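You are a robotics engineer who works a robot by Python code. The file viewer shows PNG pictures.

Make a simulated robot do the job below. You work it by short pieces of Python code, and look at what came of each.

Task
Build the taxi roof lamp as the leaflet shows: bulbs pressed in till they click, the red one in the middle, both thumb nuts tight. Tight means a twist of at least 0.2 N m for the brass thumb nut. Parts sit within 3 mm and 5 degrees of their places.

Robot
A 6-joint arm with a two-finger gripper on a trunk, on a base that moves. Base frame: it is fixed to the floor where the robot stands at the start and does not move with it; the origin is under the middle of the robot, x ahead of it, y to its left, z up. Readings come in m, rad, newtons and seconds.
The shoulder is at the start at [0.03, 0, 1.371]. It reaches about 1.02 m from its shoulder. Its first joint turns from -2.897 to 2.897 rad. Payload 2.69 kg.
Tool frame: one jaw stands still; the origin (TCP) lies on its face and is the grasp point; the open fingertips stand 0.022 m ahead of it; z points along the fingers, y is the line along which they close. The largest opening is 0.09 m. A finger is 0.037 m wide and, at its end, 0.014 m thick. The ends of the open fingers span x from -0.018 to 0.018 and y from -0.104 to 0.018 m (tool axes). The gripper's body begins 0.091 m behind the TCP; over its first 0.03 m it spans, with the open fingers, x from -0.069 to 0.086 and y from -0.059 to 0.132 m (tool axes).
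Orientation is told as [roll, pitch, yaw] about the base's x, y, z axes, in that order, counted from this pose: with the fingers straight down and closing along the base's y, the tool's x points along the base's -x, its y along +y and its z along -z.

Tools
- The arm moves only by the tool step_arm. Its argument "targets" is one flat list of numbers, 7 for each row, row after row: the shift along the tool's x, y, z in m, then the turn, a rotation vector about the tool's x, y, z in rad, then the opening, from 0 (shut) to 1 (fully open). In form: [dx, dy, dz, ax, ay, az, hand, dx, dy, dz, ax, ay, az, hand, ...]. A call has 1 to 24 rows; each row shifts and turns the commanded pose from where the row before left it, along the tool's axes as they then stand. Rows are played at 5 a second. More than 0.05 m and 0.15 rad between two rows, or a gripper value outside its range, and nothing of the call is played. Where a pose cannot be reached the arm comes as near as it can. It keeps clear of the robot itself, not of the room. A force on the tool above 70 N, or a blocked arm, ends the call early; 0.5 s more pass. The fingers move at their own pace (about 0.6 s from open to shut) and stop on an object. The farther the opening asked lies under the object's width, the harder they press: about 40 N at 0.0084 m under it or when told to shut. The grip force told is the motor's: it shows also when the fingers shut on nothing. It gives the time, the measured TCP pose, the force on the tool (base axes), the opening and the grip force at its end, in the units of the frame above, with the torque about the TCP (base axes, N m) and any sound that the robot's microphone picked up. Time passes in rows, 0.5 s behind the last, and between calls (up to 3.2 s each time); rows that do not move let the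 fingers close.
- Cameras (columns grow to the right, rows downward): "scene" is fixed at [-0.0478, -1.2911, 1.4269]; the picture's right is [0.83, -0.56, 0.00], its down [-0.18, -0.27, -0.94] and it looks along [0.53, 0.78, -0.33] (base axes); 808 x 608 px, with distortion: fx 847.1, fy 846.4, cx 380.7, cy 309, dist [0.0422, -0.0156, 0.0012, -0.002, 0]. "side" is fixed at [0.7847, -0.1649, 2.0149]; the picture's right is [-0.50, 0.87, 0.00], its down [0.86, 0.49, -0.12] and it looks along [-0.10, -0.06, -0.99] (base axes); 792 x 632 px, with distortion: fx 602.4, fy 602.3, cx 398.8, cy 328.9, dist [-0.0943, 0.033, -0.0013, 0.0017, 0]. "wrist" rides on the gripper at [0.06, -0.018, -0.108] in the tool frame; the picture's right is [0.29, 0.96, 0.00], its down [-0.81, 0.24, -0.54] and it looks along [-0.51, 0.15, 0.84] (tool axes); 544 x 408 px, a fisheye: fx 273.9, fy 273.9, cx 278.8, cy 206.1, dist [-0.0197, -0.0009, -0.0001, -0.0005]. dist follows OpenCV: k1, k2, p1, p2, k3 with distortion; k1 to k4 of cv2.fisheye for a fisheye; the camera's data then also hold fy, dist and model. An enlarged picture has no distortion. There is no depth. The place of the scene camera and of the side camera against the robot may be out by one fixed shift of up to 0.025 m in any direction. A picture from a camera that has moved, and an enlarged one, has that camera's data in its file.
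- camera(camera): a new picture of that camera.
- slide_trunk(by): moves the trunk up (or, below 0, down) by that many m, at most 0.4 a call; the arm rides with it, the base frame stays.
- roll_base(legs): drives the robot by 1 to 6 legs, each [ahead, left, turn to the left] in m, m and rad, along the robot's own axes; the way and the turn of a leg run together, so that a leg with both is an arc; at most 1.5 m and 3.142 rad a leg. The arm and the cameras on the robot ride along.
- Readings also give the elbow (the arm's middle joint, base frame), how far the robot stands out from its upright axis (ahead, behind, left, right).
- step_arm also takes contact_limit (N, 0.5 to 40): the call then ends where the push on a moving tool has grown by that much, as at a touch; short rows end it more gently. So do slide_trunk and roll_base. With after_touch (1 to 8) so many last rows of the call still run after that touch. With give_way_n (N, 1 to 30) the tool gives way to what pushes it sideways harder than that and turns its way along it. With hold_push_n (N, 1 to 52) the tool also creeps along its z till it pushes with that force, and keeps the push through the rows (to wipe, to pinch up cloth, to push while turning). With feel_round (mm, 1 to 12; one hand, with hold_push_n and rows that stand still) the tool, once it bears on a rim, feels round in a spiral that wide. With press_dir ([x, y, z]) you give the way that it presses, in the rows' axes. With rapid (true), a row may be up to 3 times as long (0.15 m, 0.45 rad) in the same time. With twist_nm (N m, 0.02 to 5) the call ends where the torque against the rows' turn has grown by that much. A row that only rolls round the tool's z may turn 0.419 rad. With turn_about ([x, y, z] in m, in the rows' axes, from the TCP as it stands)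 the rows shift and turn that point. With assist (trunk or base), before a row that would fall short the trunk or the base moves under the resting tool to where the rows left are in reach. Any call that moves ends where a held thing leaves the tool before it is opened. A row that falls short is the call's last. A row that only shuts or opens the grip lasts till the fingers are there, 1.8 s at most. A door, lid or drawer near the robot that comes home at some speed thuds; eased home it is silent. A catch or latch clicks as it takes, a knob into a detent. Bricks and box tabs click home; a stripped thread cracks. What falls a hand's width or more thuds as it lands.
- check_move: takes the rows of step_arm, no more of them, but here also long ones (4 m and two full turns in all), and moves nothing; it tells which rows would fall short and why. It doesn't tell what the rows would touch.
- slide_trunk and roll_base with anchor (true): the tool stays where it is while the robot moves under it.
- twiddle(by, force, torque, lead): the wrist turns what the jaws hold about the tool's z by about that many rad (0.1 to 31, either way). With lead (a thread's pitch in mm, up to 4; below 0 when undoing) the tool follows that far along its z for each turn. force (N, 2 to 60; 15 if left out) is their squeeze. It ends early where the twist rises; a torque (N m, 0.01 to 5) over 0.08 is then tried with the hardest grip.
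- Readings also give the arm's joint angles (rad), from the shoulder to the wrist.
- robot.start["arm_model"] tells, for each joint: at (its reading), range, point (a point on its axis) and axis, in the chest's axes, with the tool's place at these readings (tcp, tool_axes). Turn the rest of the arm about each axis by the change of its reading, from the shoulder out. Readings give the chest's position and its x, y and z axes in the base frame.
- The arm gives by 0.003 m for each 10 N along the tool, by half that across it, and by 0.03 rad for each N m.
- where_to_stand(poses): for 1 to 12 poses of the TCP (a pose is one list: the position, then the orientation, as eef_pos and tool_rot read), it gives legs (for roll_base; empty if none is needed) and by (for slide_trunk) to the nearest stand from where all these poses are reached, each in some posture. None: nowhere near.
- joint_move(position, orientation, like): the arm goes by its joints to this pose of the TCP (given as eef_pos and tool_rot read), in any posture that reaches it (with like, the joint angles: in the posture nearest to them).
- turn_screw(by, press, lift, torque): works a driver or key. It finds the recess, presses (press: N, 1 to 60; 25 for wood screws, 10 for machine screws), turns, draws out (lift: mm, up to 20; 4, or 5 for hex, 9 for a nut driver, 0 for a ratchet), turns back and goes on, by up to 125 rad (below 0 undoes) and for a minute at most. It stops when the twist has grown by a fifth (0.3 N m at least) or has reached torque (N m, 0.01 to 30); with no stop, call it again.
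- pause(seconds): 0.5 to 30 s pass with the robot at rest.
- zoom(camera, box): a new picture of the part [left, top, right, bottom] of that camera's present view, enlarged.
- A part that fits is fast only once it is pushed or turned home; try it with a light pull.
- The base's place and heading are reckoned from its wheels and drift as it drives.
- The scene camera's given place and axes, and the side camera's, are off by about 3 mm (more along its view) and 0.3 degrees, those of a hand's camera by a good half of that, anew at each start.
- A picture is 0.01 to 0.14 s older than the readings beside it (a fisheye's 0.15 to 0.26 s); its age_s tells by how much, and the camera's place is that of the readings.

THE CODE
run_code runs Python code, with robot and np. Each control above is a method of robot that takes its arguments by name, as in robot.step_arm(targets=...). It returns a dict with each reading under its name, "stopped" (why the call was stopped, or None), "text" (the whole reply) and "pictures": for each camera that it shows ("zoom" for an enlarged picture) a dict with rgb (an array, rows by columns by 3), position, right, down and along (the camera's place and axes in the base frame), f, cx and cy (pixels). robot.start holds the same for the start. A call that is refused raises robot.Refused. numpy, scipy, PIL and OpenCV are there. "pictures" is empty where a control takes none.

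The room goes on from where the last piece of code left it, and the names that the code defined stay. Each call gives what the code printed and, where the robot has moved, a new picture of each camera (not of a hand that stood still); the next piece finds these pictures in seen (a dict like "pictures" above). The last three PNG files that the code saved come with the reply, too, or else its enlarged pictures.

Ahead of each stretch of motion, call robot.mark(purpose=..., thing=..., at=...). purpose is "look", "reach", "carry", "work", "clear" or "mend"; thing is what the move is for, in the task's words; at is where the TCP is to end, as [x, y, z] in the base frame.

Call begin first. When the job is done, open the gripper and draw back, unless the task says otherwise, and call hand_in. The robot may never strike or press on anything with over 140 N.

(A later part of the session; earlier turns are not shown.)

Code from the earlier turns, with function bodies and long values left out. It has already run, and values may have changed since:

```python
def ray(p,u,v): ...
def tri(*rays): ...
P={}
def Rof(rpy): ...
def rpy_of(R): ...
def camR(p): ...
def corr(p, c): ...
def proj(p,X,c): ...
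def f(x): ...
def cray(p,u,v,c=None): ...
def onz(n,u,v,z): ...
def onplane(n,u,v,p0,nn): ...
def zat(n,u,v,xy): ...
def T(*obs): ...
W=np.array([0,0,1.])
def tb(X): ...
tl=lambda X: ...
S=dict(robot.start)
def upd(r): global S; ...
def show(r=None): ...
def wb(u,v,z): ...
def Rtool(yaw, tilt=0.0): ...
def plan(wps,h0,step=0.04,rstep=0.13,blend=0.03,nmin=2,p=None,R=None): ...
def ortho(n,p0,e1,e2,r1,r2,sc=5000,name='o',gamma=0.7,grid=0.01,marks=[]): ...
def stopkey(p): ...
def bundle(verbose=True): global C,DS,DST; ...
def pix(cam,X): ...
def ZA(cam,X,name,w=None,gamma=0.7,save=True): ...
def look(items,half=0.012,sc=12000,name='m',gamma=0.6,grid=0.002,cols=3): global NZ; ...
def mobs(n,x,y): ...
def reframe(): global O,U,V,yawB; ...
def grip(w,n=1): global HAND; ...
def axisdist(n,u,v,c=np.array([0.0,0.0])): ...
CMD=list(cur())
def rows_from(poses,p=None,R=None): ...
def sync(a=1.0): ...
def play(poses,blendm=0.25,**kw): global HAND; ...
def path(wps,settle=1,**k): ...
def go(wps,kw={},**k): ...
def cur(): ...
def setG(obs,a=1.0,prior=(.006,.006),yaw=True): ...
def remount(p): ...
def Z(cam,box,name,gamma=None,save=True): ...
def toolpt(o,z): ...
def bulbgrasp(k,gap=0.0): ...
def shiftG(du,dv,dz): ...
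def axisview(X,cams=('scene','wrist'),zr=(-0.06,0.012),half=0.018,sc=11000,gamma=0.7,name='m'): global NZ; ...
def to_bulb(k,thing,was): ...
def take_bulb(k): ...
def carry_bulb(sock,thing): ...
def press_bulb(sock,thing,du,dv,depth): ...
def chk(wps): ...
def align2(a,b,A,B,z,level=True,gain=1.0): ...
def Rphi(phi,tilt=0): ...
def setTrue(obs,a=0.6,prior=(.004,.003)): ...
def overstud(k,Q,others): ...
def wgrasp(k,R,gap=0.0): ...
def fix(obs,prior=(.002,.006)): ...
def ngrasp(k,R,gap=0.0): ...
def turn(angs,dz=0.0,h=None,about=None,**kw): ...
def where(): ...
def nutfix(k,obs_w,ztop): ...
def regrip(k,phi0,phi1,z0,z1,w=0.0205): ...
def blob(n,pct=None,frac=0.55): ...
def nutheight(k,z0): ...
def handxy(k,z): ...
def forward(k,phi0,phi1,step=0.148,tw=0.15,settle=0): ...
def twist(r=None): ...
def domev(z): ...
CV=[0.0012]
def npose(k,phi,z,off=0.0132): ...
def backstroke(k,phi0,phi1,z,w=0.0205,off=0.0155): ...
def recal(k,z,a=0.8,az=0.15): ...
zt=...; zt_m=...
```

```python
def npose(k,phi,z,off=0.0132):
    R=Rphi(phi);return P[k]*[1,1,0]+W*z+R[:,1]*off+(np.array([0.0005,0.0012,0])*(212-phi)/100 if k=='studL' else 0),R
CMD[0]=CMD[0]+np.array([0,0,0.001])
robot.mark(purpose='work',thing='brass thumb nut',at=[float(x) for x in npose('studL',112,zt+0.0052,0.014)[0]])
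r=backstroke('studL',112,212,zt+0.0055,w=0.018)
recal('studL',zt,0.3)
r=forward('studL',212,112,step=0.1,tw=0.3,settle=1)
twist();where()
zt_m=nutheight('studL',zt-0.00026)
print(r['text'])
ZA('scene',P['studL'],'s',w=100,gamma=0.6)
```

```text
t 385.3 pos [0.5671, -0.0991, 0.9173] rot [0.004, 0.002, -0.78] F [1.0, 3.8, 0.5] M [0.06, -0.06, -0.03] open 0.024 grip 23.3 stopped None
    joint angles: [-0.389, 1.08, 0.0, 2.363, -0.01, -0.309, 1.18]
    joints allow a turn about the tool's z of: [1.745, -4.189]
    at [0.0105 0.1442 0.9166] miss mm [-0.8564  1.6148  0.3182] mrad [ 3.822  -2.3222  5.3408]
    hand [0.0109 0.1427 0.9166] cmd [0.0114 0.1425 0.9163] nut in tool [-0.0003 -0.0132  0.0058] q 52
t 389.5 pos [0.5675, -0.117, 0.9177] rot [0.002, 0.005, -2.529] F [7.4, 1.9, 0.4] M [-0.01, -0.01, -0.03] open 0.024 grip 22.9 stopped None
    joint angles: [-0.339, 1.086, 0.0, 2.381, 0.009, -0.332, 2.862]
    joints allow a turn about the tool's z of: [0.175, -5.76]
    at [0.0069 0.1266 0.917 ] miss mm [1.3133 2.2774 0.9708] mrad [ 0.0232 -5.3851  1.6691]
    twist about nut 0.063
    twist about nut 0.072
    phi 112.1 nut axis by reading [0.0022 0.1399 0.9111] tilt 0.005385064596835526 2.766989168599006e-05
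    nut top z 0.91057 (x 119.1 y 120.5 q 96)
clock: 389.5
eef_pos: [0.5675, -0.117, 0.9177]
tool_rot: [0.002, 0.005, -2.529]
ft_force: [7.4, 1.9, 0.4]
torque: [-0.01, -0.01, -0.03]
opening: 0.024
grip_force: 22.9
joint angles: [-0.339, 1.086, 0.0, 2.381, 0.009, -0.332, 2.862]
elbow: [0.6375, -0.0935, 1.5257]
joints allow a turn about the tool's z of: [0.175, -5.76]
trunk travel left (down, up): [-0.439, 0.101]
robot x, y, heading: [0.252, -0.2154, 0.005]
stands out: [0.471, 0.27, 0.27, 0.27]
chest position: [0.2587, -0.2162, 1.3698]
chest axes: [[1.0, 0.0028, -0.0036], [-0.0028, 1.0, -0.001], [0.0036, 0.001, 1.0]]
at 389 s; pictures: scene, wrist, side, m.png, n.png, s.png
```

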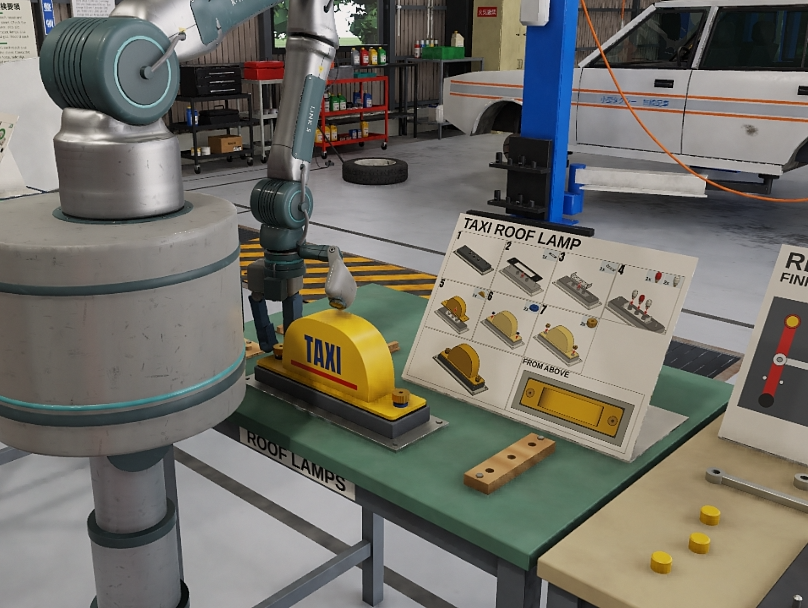

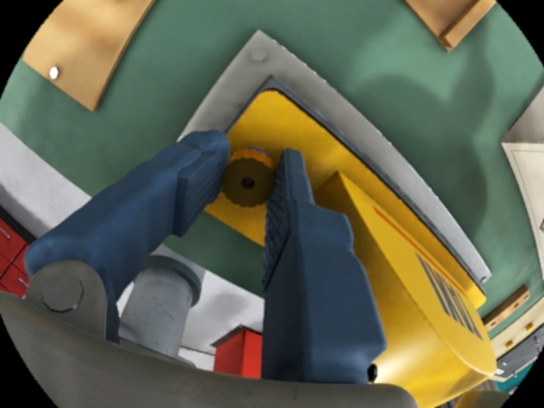

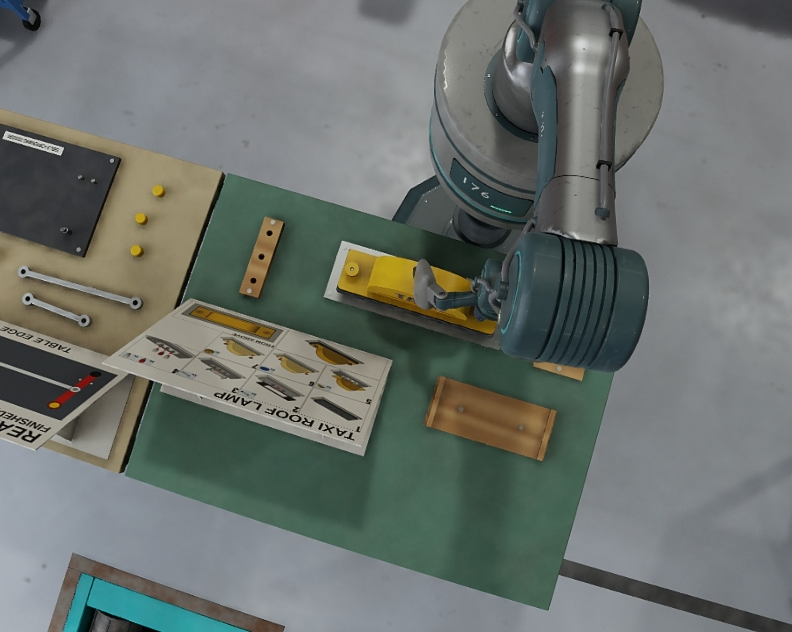

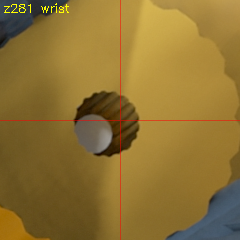

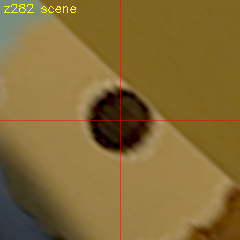

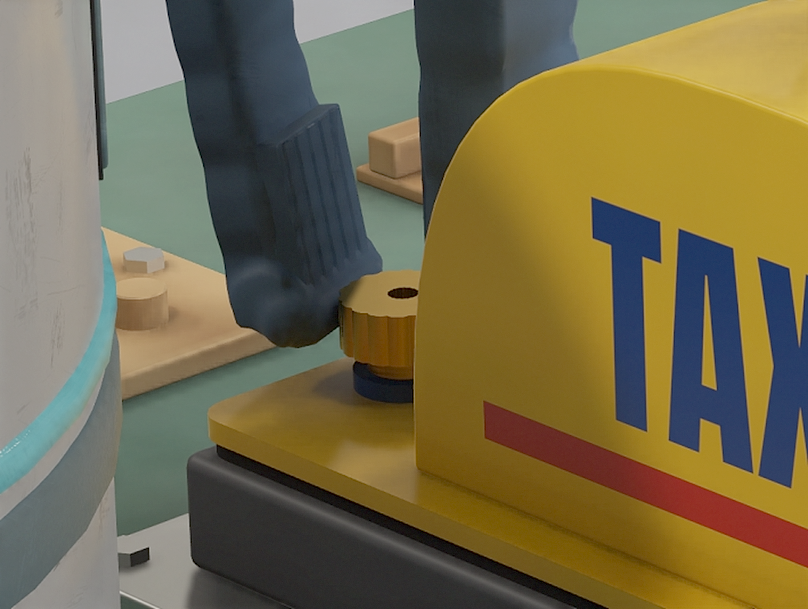

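```python
zt=zt_m
CMD[0]=CMD[0]+np.array([-0.0003,-0.0001,0.0003])
robot.mark(purpose='work',thing='brass thumb nut',at=[float(x) for x in npose('studL',150,zt+0.0053,0.0132)[0]])
r=backstroke('studL',112,212,zt+0.0055,w=0.0165)
recal('studL',zt,0.3)
r=forward('studL',212,150,step=0.085,tw=0.42,settle=2)
twist();where()
zt_m=nutheight('studL',zt-0.00015)
print(r['text'])
ZA('scene',P['studL'],'s',w=100,gamma=0.6)
```

```text
t 394.0 pos [0.5683, -0.098, 0.9162] rot [0.004, -0.002, -0.784] F [-0.8, 1.1, -1.3] M [0.1, -0.06, 0.02] open 0.0255 grip 36.1 stopped None
    joint angles: [-0.393, 1.084, 0.0, 2.36, 0.0, -0.311, 1.178]
    joints allow a turn about the tool's z of: [1.745, -4.189]
    at [0.0119 0.145  0.9155] miss mm [ 0.5603  2.4166 -0.5348] mrad [ 0.4266 -4.4517  1.3488]
    hand [0.0114 0.1428 0.9155] cmd [0.0114 0.1425 0.9161] nut in tool [-0.0002 -0.0137  0.0049] q 54
t 397.1 pos [0.5713, -0.1113, 0.9166] rot [0.002, 0.002, -1.869] F [-3.5, 3.3, -0.8] M [0.05, -0.09, 0.03] open 0.0239 grip 38.7 stopped None
    mean force: [-3.43, 3.04, 0.12]
    joint angles: [-0.347, 1.084, 0.0, 2.361, -0.005, -0.309, 2.222]
    joints allow a turn about the tool's z of: [0.698, -5.236]
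    at [0.0118 0.1313 0.9159] miss mm [-0.4782  2.1793  0.0591] mrad [ 0.7299 -2.7326 -1.5531]
    twist about nut 0.059
    twist about nut 0.054
    phi 149.9 nut axis by reading [-0.      0.1389  0.91  ] tilt 0.0027331791459718822 0.0007278084153169035
    nut top z 0.91044 (x 119.1 y 120.3 q 98)
clock: 397.1
eef_pos: [0.5713, -0.1113, 0.9166]
tool_rot: [0.002, 0.002, -1.869]
ft_force: [-3.5, 3.3, -0.8]
mean force: [-3.43, 3.04, 0.12]
torque: [0.05, -0.09, 0.03]
opening: 0.0239
grip_force: 38.7
joint angles: [-0.347, 1.084, 0.0, 2.361, -0.005, -0.309, 2.222]
elbow: [0.6386, -0.0853, 1.5249]
joints allow a turn about the tool's z of: [0.698, -5.236]
trunk travel left (down, up): [-0.439, 0.101]
robot x, y, heading: [0.252, -0.2153, 0.005]
stands out: [0.467, 0.27, 0.27, 0.27]
chest position: [0.2574, -0.2147, 1.3697]
chest axes: [[1.0, 0.0029, -0.0025], [-0.0029, 1.0, -0.0013], [0.0025, 0.0013, 1.0]]
at 397 s; pictures: scene, wrist, side, m.png, n.png, s.png
```

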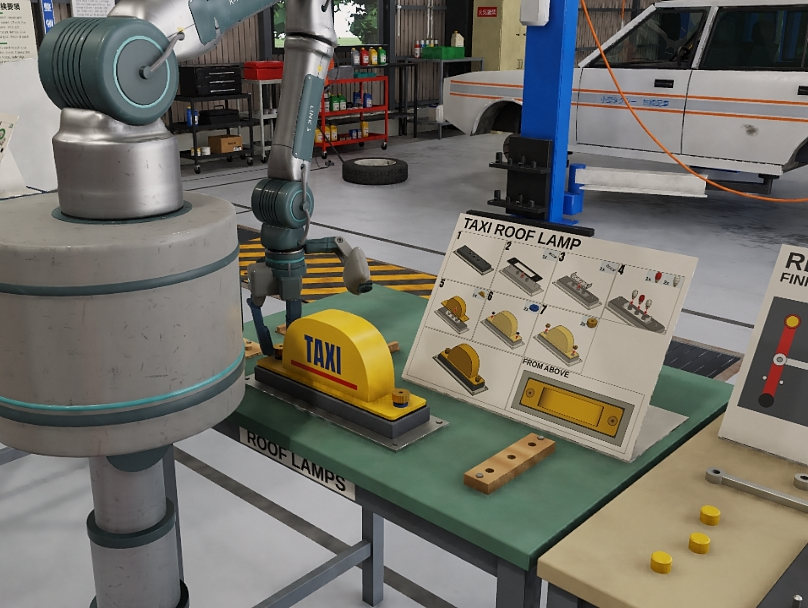

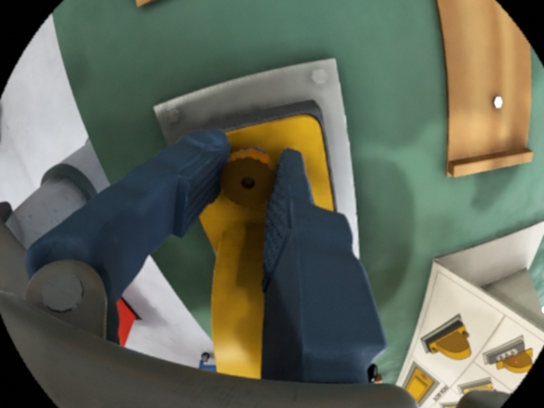

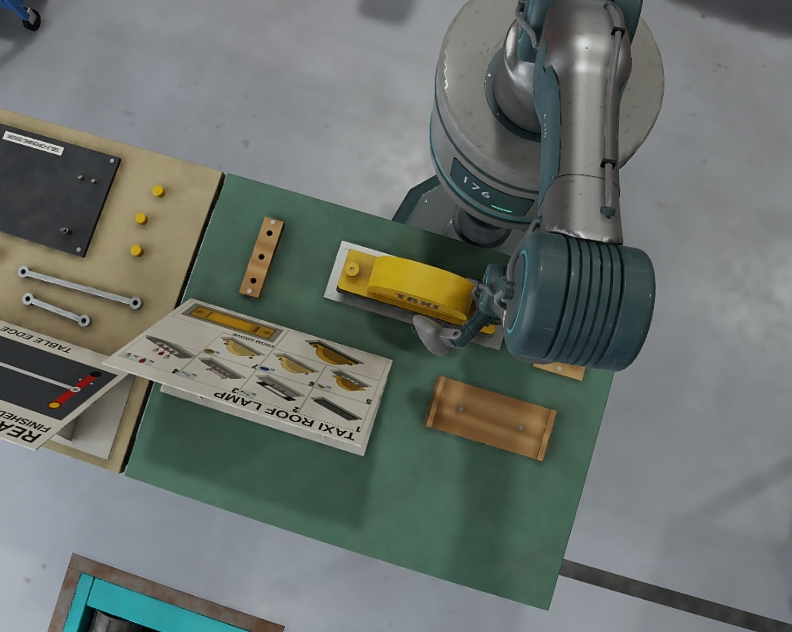

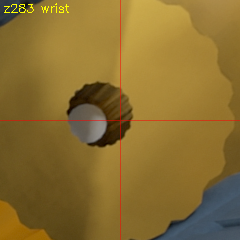

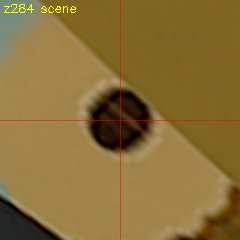

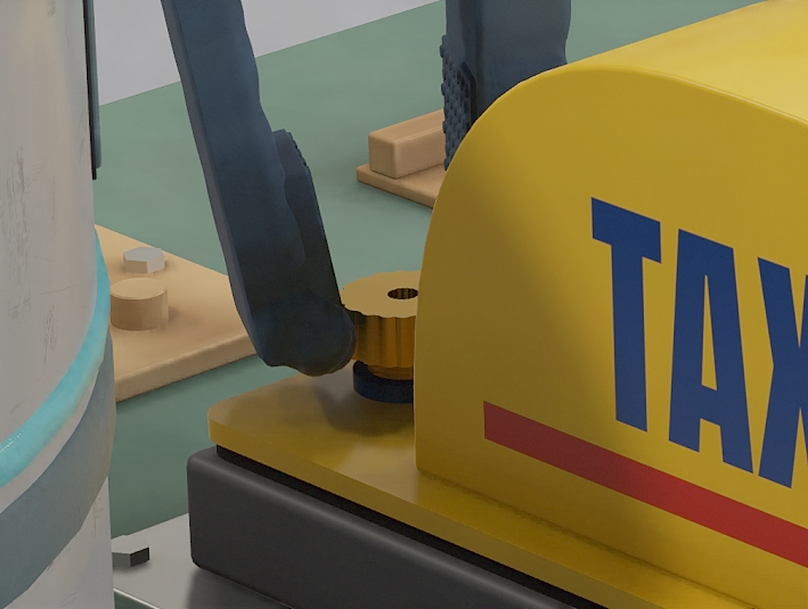

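```python
zt=zt_m
robot.mark(purpose='work',thing='brass thumb nut',at=[float(x) for x in npose('studL',112,zt+0.0053,0.013)[0]])
r=forward('studL',150,112,step=0.085,tw=0.42,settle=2)
twist();where()
zt_m=nutheight('studL',zt-0.0001)
print(r['text'])
ZA('scene',P['studL'],'s',w=100,gamma=0.6)
```

```text
t 400.0 pos [0.5658, -0.1177, 0.9165] rot [0.004, -0.001, -2.492] F [-0.9, -0.3, 0.2] M [-0.02, -0.01, -0.07] open 0.0239 grip 39.4 stopped stopped in row 9: the torque grew by the amount asked; the commanded pose is now the measured one
    joint angles: [-0.339, 1.087, 0.0, 2.375, 0.012, -0.325, 2.822]
    joints allow a turn about the tool's z of: [0.175, -5.76]
    stopped in row 9: the torque grew by the amount asked; the commanded pose is now the measured one
    at [0.0051 0.1263 0.9158] miss mm [-0.4819  1.9315  0.0647] mrad [-4.0718 -0.6501 38.676 ]
    twist about nut -0.082
    twist about nut -0.083
    phi 114.2 nut axis by reading [-0.0002  0.1394  0.9099] tilt 0.0007286984910187136 -0.00405818886238592
    nut top z 0.91040 (x 118.3 y 119.7 q 99)
clock: 400.0
eef_pos: [0.5658, -0.1177, 0.9165]
tool_rot: [0.004, -0.001, -2.492]
ft_force: [-0.9, -0.3, 0.2]
torque: [-0.02, -0.01, -0.07]
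opening: 0.0239
grip_force: 39.4
joint angles: [-0.339, 1.087, 0.0, 2.375, 0.012, -0.325, 2.822]
elbow: [0.6404, -0.0895, 1.5211]
joints allow a turn about the tool's z of: [0.175, -5.76]
trunk travel left (down, up): [-0.439, 0.101]
robot x, y, heading: [0.2519, -0.2154, 0.005]
stands out: [0.47, 0.27, 0.27, 0.27]
chest position: [0.2577, -0.2153, 1.3697]
chest axes: [[1.0, 0.0028, -0.0027], [-0.0028, 1.0, -0.0009], [0.0027, 0.0009, 1.0]]
stopped in row 9: the torque grew by the amount asked; the commanded pose is now the measured one
at 400 s; pictures: scene, wrist, side, n.png, s.png
```

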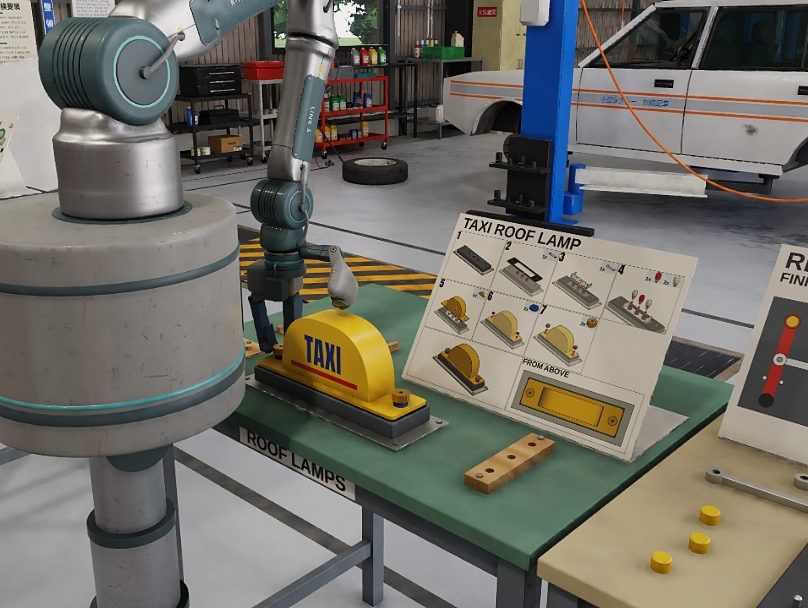

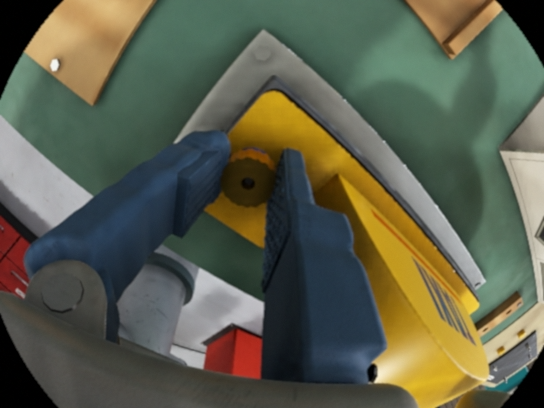

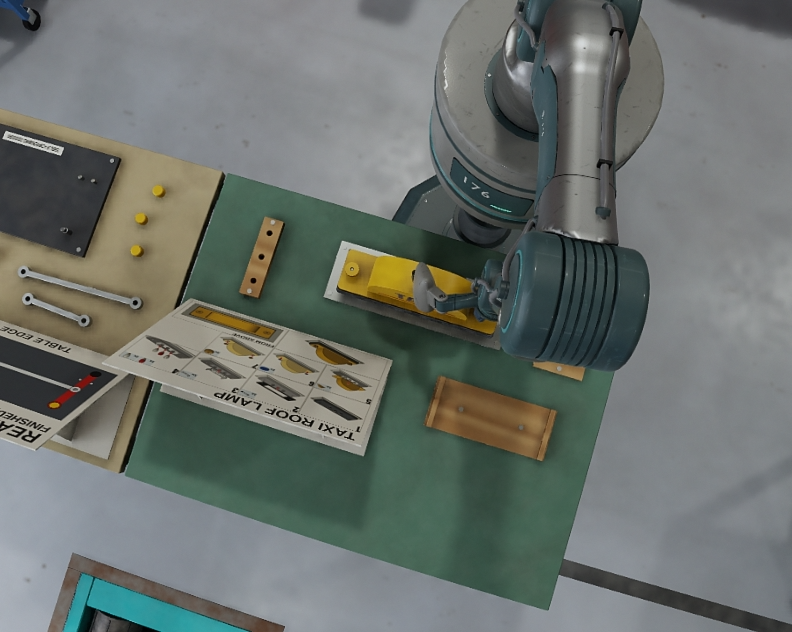

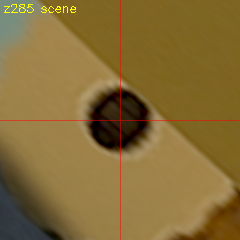

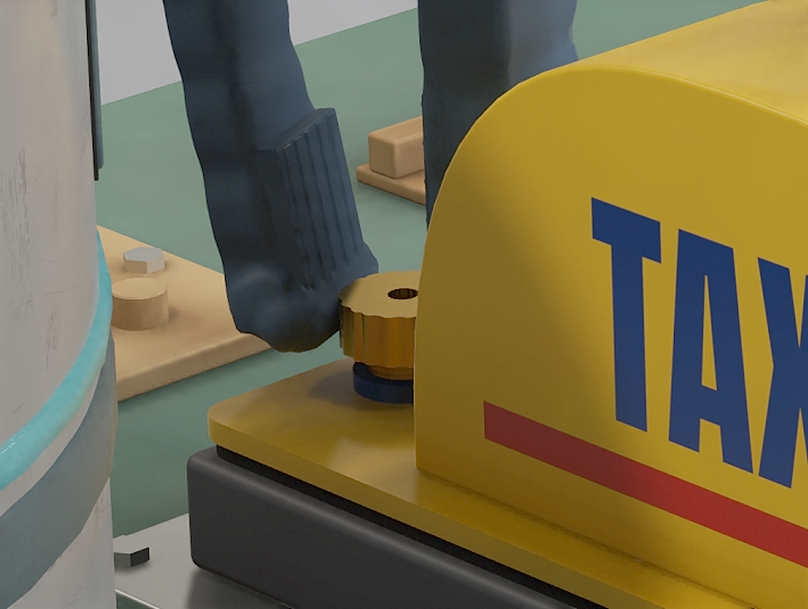

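```python
NT=np.array([0.0,-0.0131,0.0055])
robot.mark(purpose='work',thing='brass thumb nut',at=[float(x) for x in cur()[0]])
r=turn([0.018,0.017,0,0,0],twist_nm=0.65);twist()
print(r['text'])
zt_m=nutheight('studL',0.9104)
```

```text
t 401.4 pos [0.5657, -0.1177, 0.9165] rot [0.005, 0.0, -2.509] F [2.2, -1.8, 1.2] M [0.06, 0.0, 0.33] open 0.0239 grip 39.1 stopped None
    mean force: [1.35, -2.32, 0.4]
    joint angles: [-0.34, 1.087, 0.0, 2.375, 0.016, -0.325, 2.838]
    joints allow a turn about the tool's z of: [0.175, -5.76]
    phi 113.2 nut axis by reading [-0.0002  0.1384  0.9103] tilt 0.001973056139594062 -0.004594218229184511
    twist about nut 0.326
clock: 401.4
eef_pos: [0.5657, -0.1177, 0.9165]
tool_rot: [0.005, 0.0, -2.509]
ft_force: [2.2, -1.8, 1.2]
mean force: [1.35, -2.32, 0.4]
torque: [0.06, 0.0, 0.33]
opening: 0.0239
grip_force: 39.1
joint angles: [-0.34, 1.087, 0.0, 2.375, 0.016, -0.325, 2.838]
elbow: [0.6398, -0.0904, 1.5258]
joints allow a turn about the tool's z of: [0.175, -5.76]
trunk travel left (down, up): [-0.439, 0.101]
robot x, y, heading: [0.252, -0.2154, 0.005]
stands out: [0.47, 0.27, 0.27, 0.27]
chest position: [0.2576, -0.2166, 1.369]
chest axes: [[1.0, 0.0028, -0.003], [-0.0028, 1.0, -0.0006], [0.003, 0.0006, 1.0]]
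    nut top z 0.91040 (x 119.3 y 120.8 q 100)
at 401 s; pictures: scene, wrist, side, n.png
```

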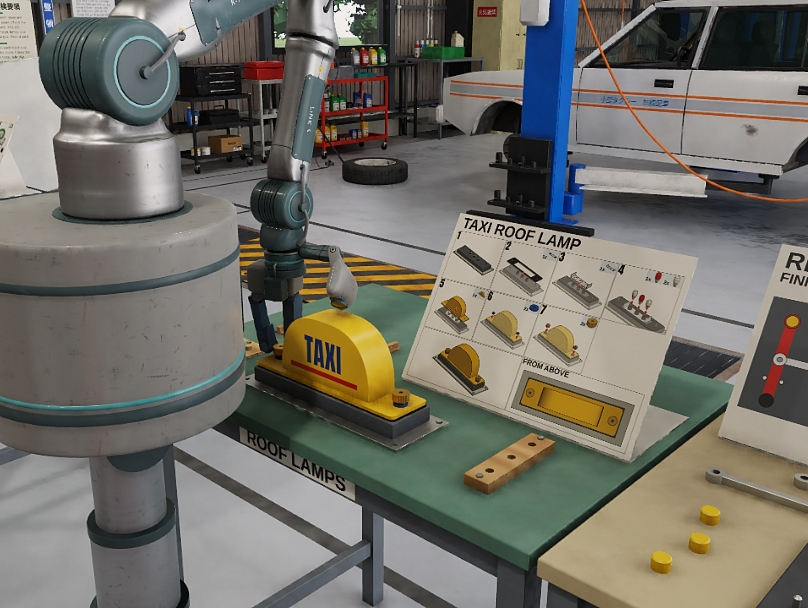

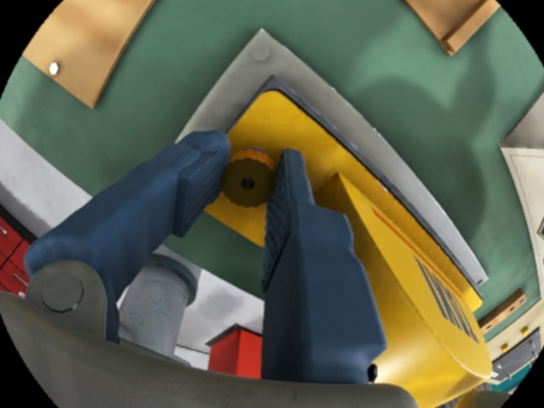

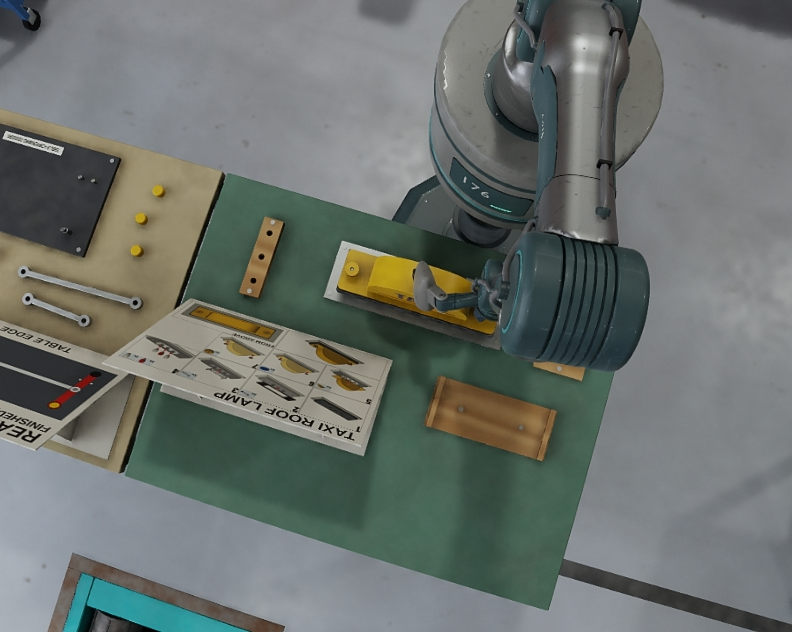

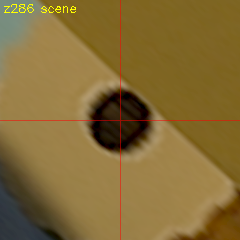

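```python
t,R=CMD[0].copy(),CMD[1].copy()
end=wb(0.05,0.19,1.07)
robot.mark(purpose='clear',thing='brass thumb nut',at=[float(x) for x in end])
r=play([(t,R,0.028/0.09),(t,R,0.034/0.09)],blendm=0);tw=twist()
if abs(tw)<0.12:
    y=R[:,1]*[1,1,0]
    q=[(t+y*0.001+W*0.0005,R,0.038/0.09),(t+y*0.0017+W*0.005,R,0.042/0.09),(t+y*0.002+W*0.015,R,0.05/0.09),(t+y*0.002+W*0.032,R,0.06/0.09)]
    a=q[-1][0];d=end-a
    for s,sz in [(0.03,0.19),(0.14,0.41),(0.34,0.62),(0.58,0.79),(0.8,0.91),(0.95,0.98),(1,1)]:
        q.append((a+d*[s,s,sz],R,min(1,0.7+sz*0.5)))
    print(robot.check_move(targets=rows_from(q))['text'])
    r=play(q,blendm=0);print(r['text'])
```

```text
t 402.6 pos [0.566, -0.1182, 0.9166] rot [0.004, 0.006, -2.516] F [3.2, -2.8, 0.7] M [-0.04, -0.04, 0.0] open 0.0343 grip 0.1 stopped None
    mean force: [1.79, -2.64, 0.33]
    joint angles: [-0.337, 1.087, 0.0, 2.379, 0.005, -0.335, 2.85]
    joints allow a turn about the tool's z of: [0.175, -5.76]
    at [0.0051 0.1258 0.9159] miss mm [ 0.5037 -0.3515  0.0996] mrad [ 2.6579 -6.3237 10.9998]
    twist about nut -0.001
every row is in reach
t 405.3 pos [0.5961, -0.0443, 1.07] rot [0.001, 0.002, -2.517] F [0.8, 0.0, 0.0] M [0.02, 0.0, 0.0] open 0.0897 grip 0.1 stopped None
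    joint angles: [-0.501, 0.621, 0.0, 2.398, 0.002, 0.119, 3.018]
    joints allow a turn about the tool's z of: [0.0, -6.109]
    at [0.0511 0.191  1.0693] miss mm [ 1.0885  1.0303 -0.6603] mrad [ 3.8959 -1.4815 10.0014]
clock: 405.3
eef_pos: [0.5961, -0.0443, 1.07]
tool_rot: [0.001, 0.002, -2.517]
ft_force: [0.8, 0.0, 0.0]
torque: [0.02, 0.0, 0.0]
opening: 0.0897
grip_force: 0.1
joint angles: [-0.501, 0.621, 0.0, 2.398, 0.002, 0.119, 3.018]
elbow: [0.5201, -0.0887, 1.6763]
joints allow a turn about the tool's z of: [0.0, -6.109]
trunk travel left (down, up): [-0.439, 0.101]
robot x, y, heading: [0.252, -0.2154, 0.005]
stands out: [0.432, 0.27, 0.27, 0.27]
chest position: [0.2566, -0.2163, 1.3694]
chest axes: [[1.0, 0.0028, -0.0024], [-0.0028, 1.0, -0.0011], [0.0024, 0.0011, 1.0]]
at 405 s; pictures: scene, wrist, side
```

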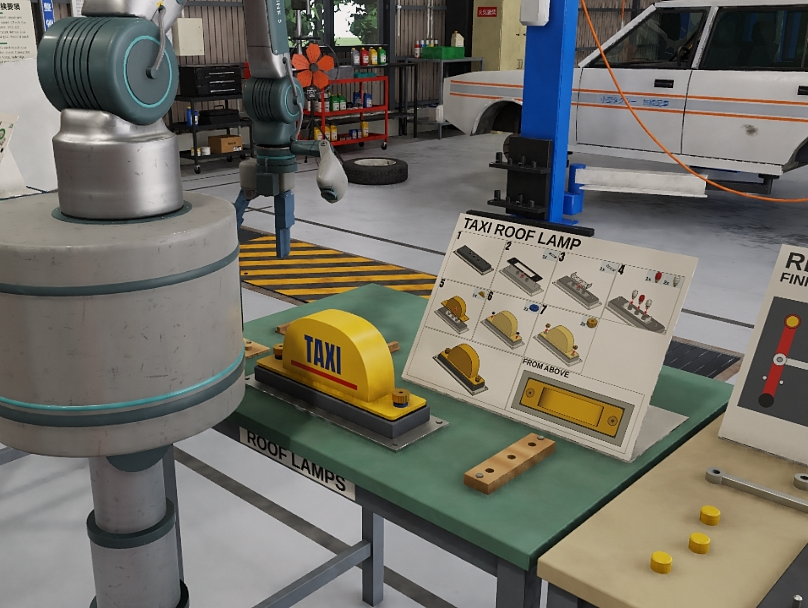

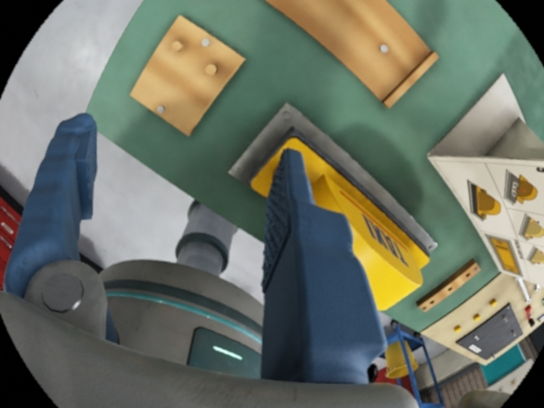

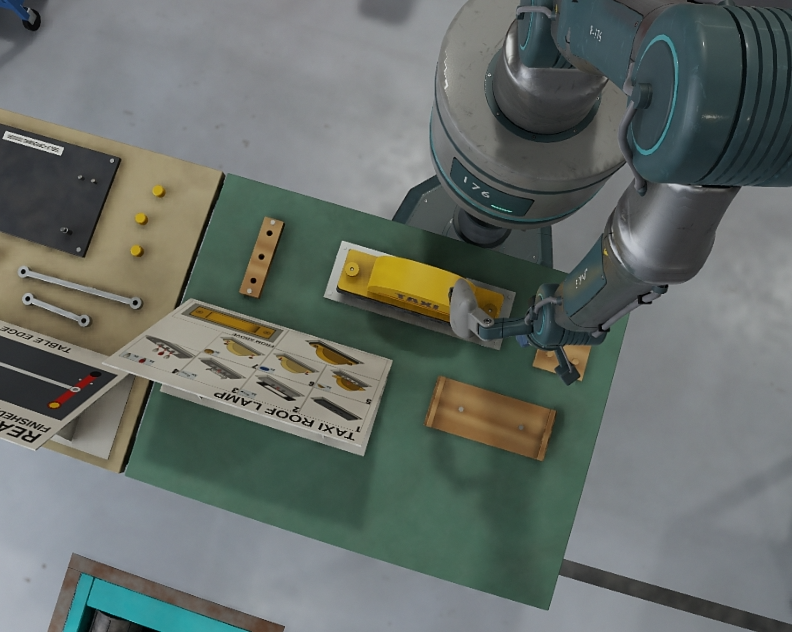

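```python
nutheight('studL',0.9104);nutheight('studR',0.9105)
Z('scene',[240,295,456,457],'f1',0.8)
Z('side',[315,215,525,382],'f2',0.8)
Z('scene',[390,205,720,465],'f3',0.9)
```

```text
nut top z 0.91040 (x 119.3 y 120.9 q 94)
    nut top z 0.91050 (x 118.9 y 121.0 q 66)
at 405 s; pictures: f1.png, f2.png, f3.png
```

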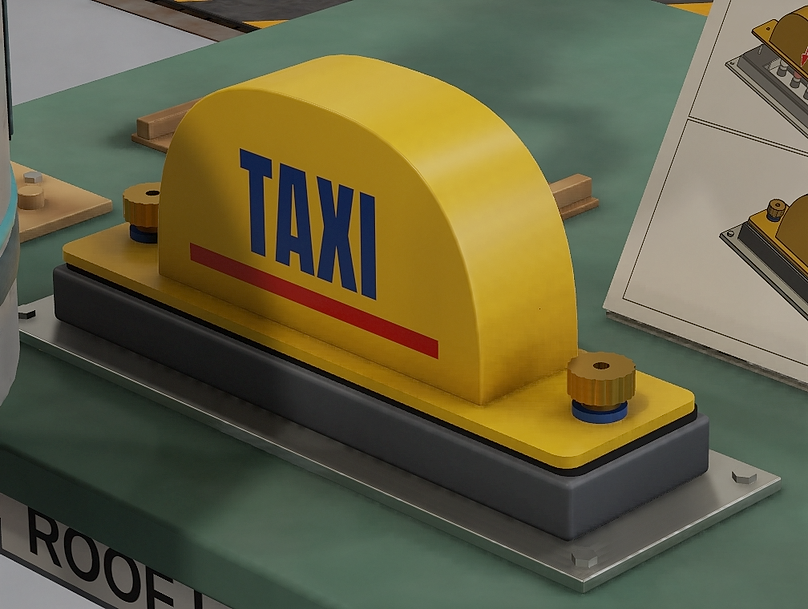

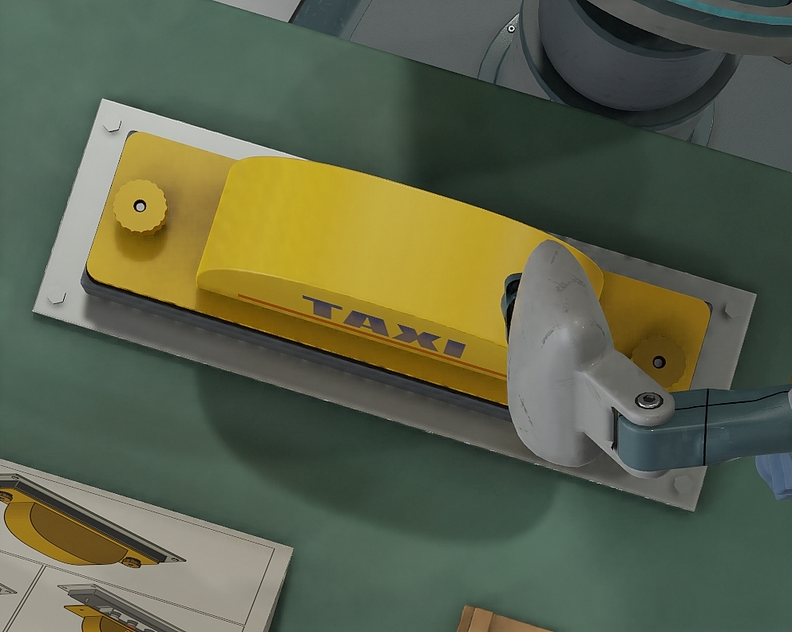

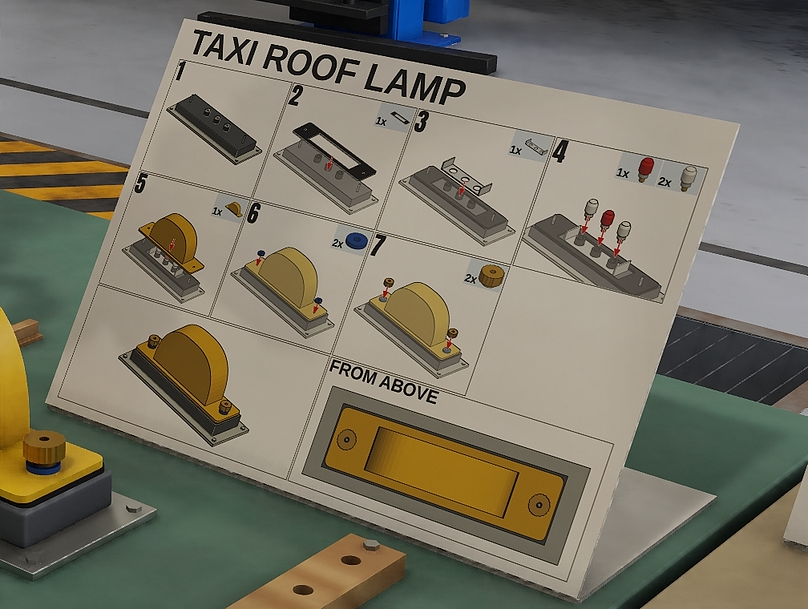

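Request:
hand_in()

```text
Handed in.
```

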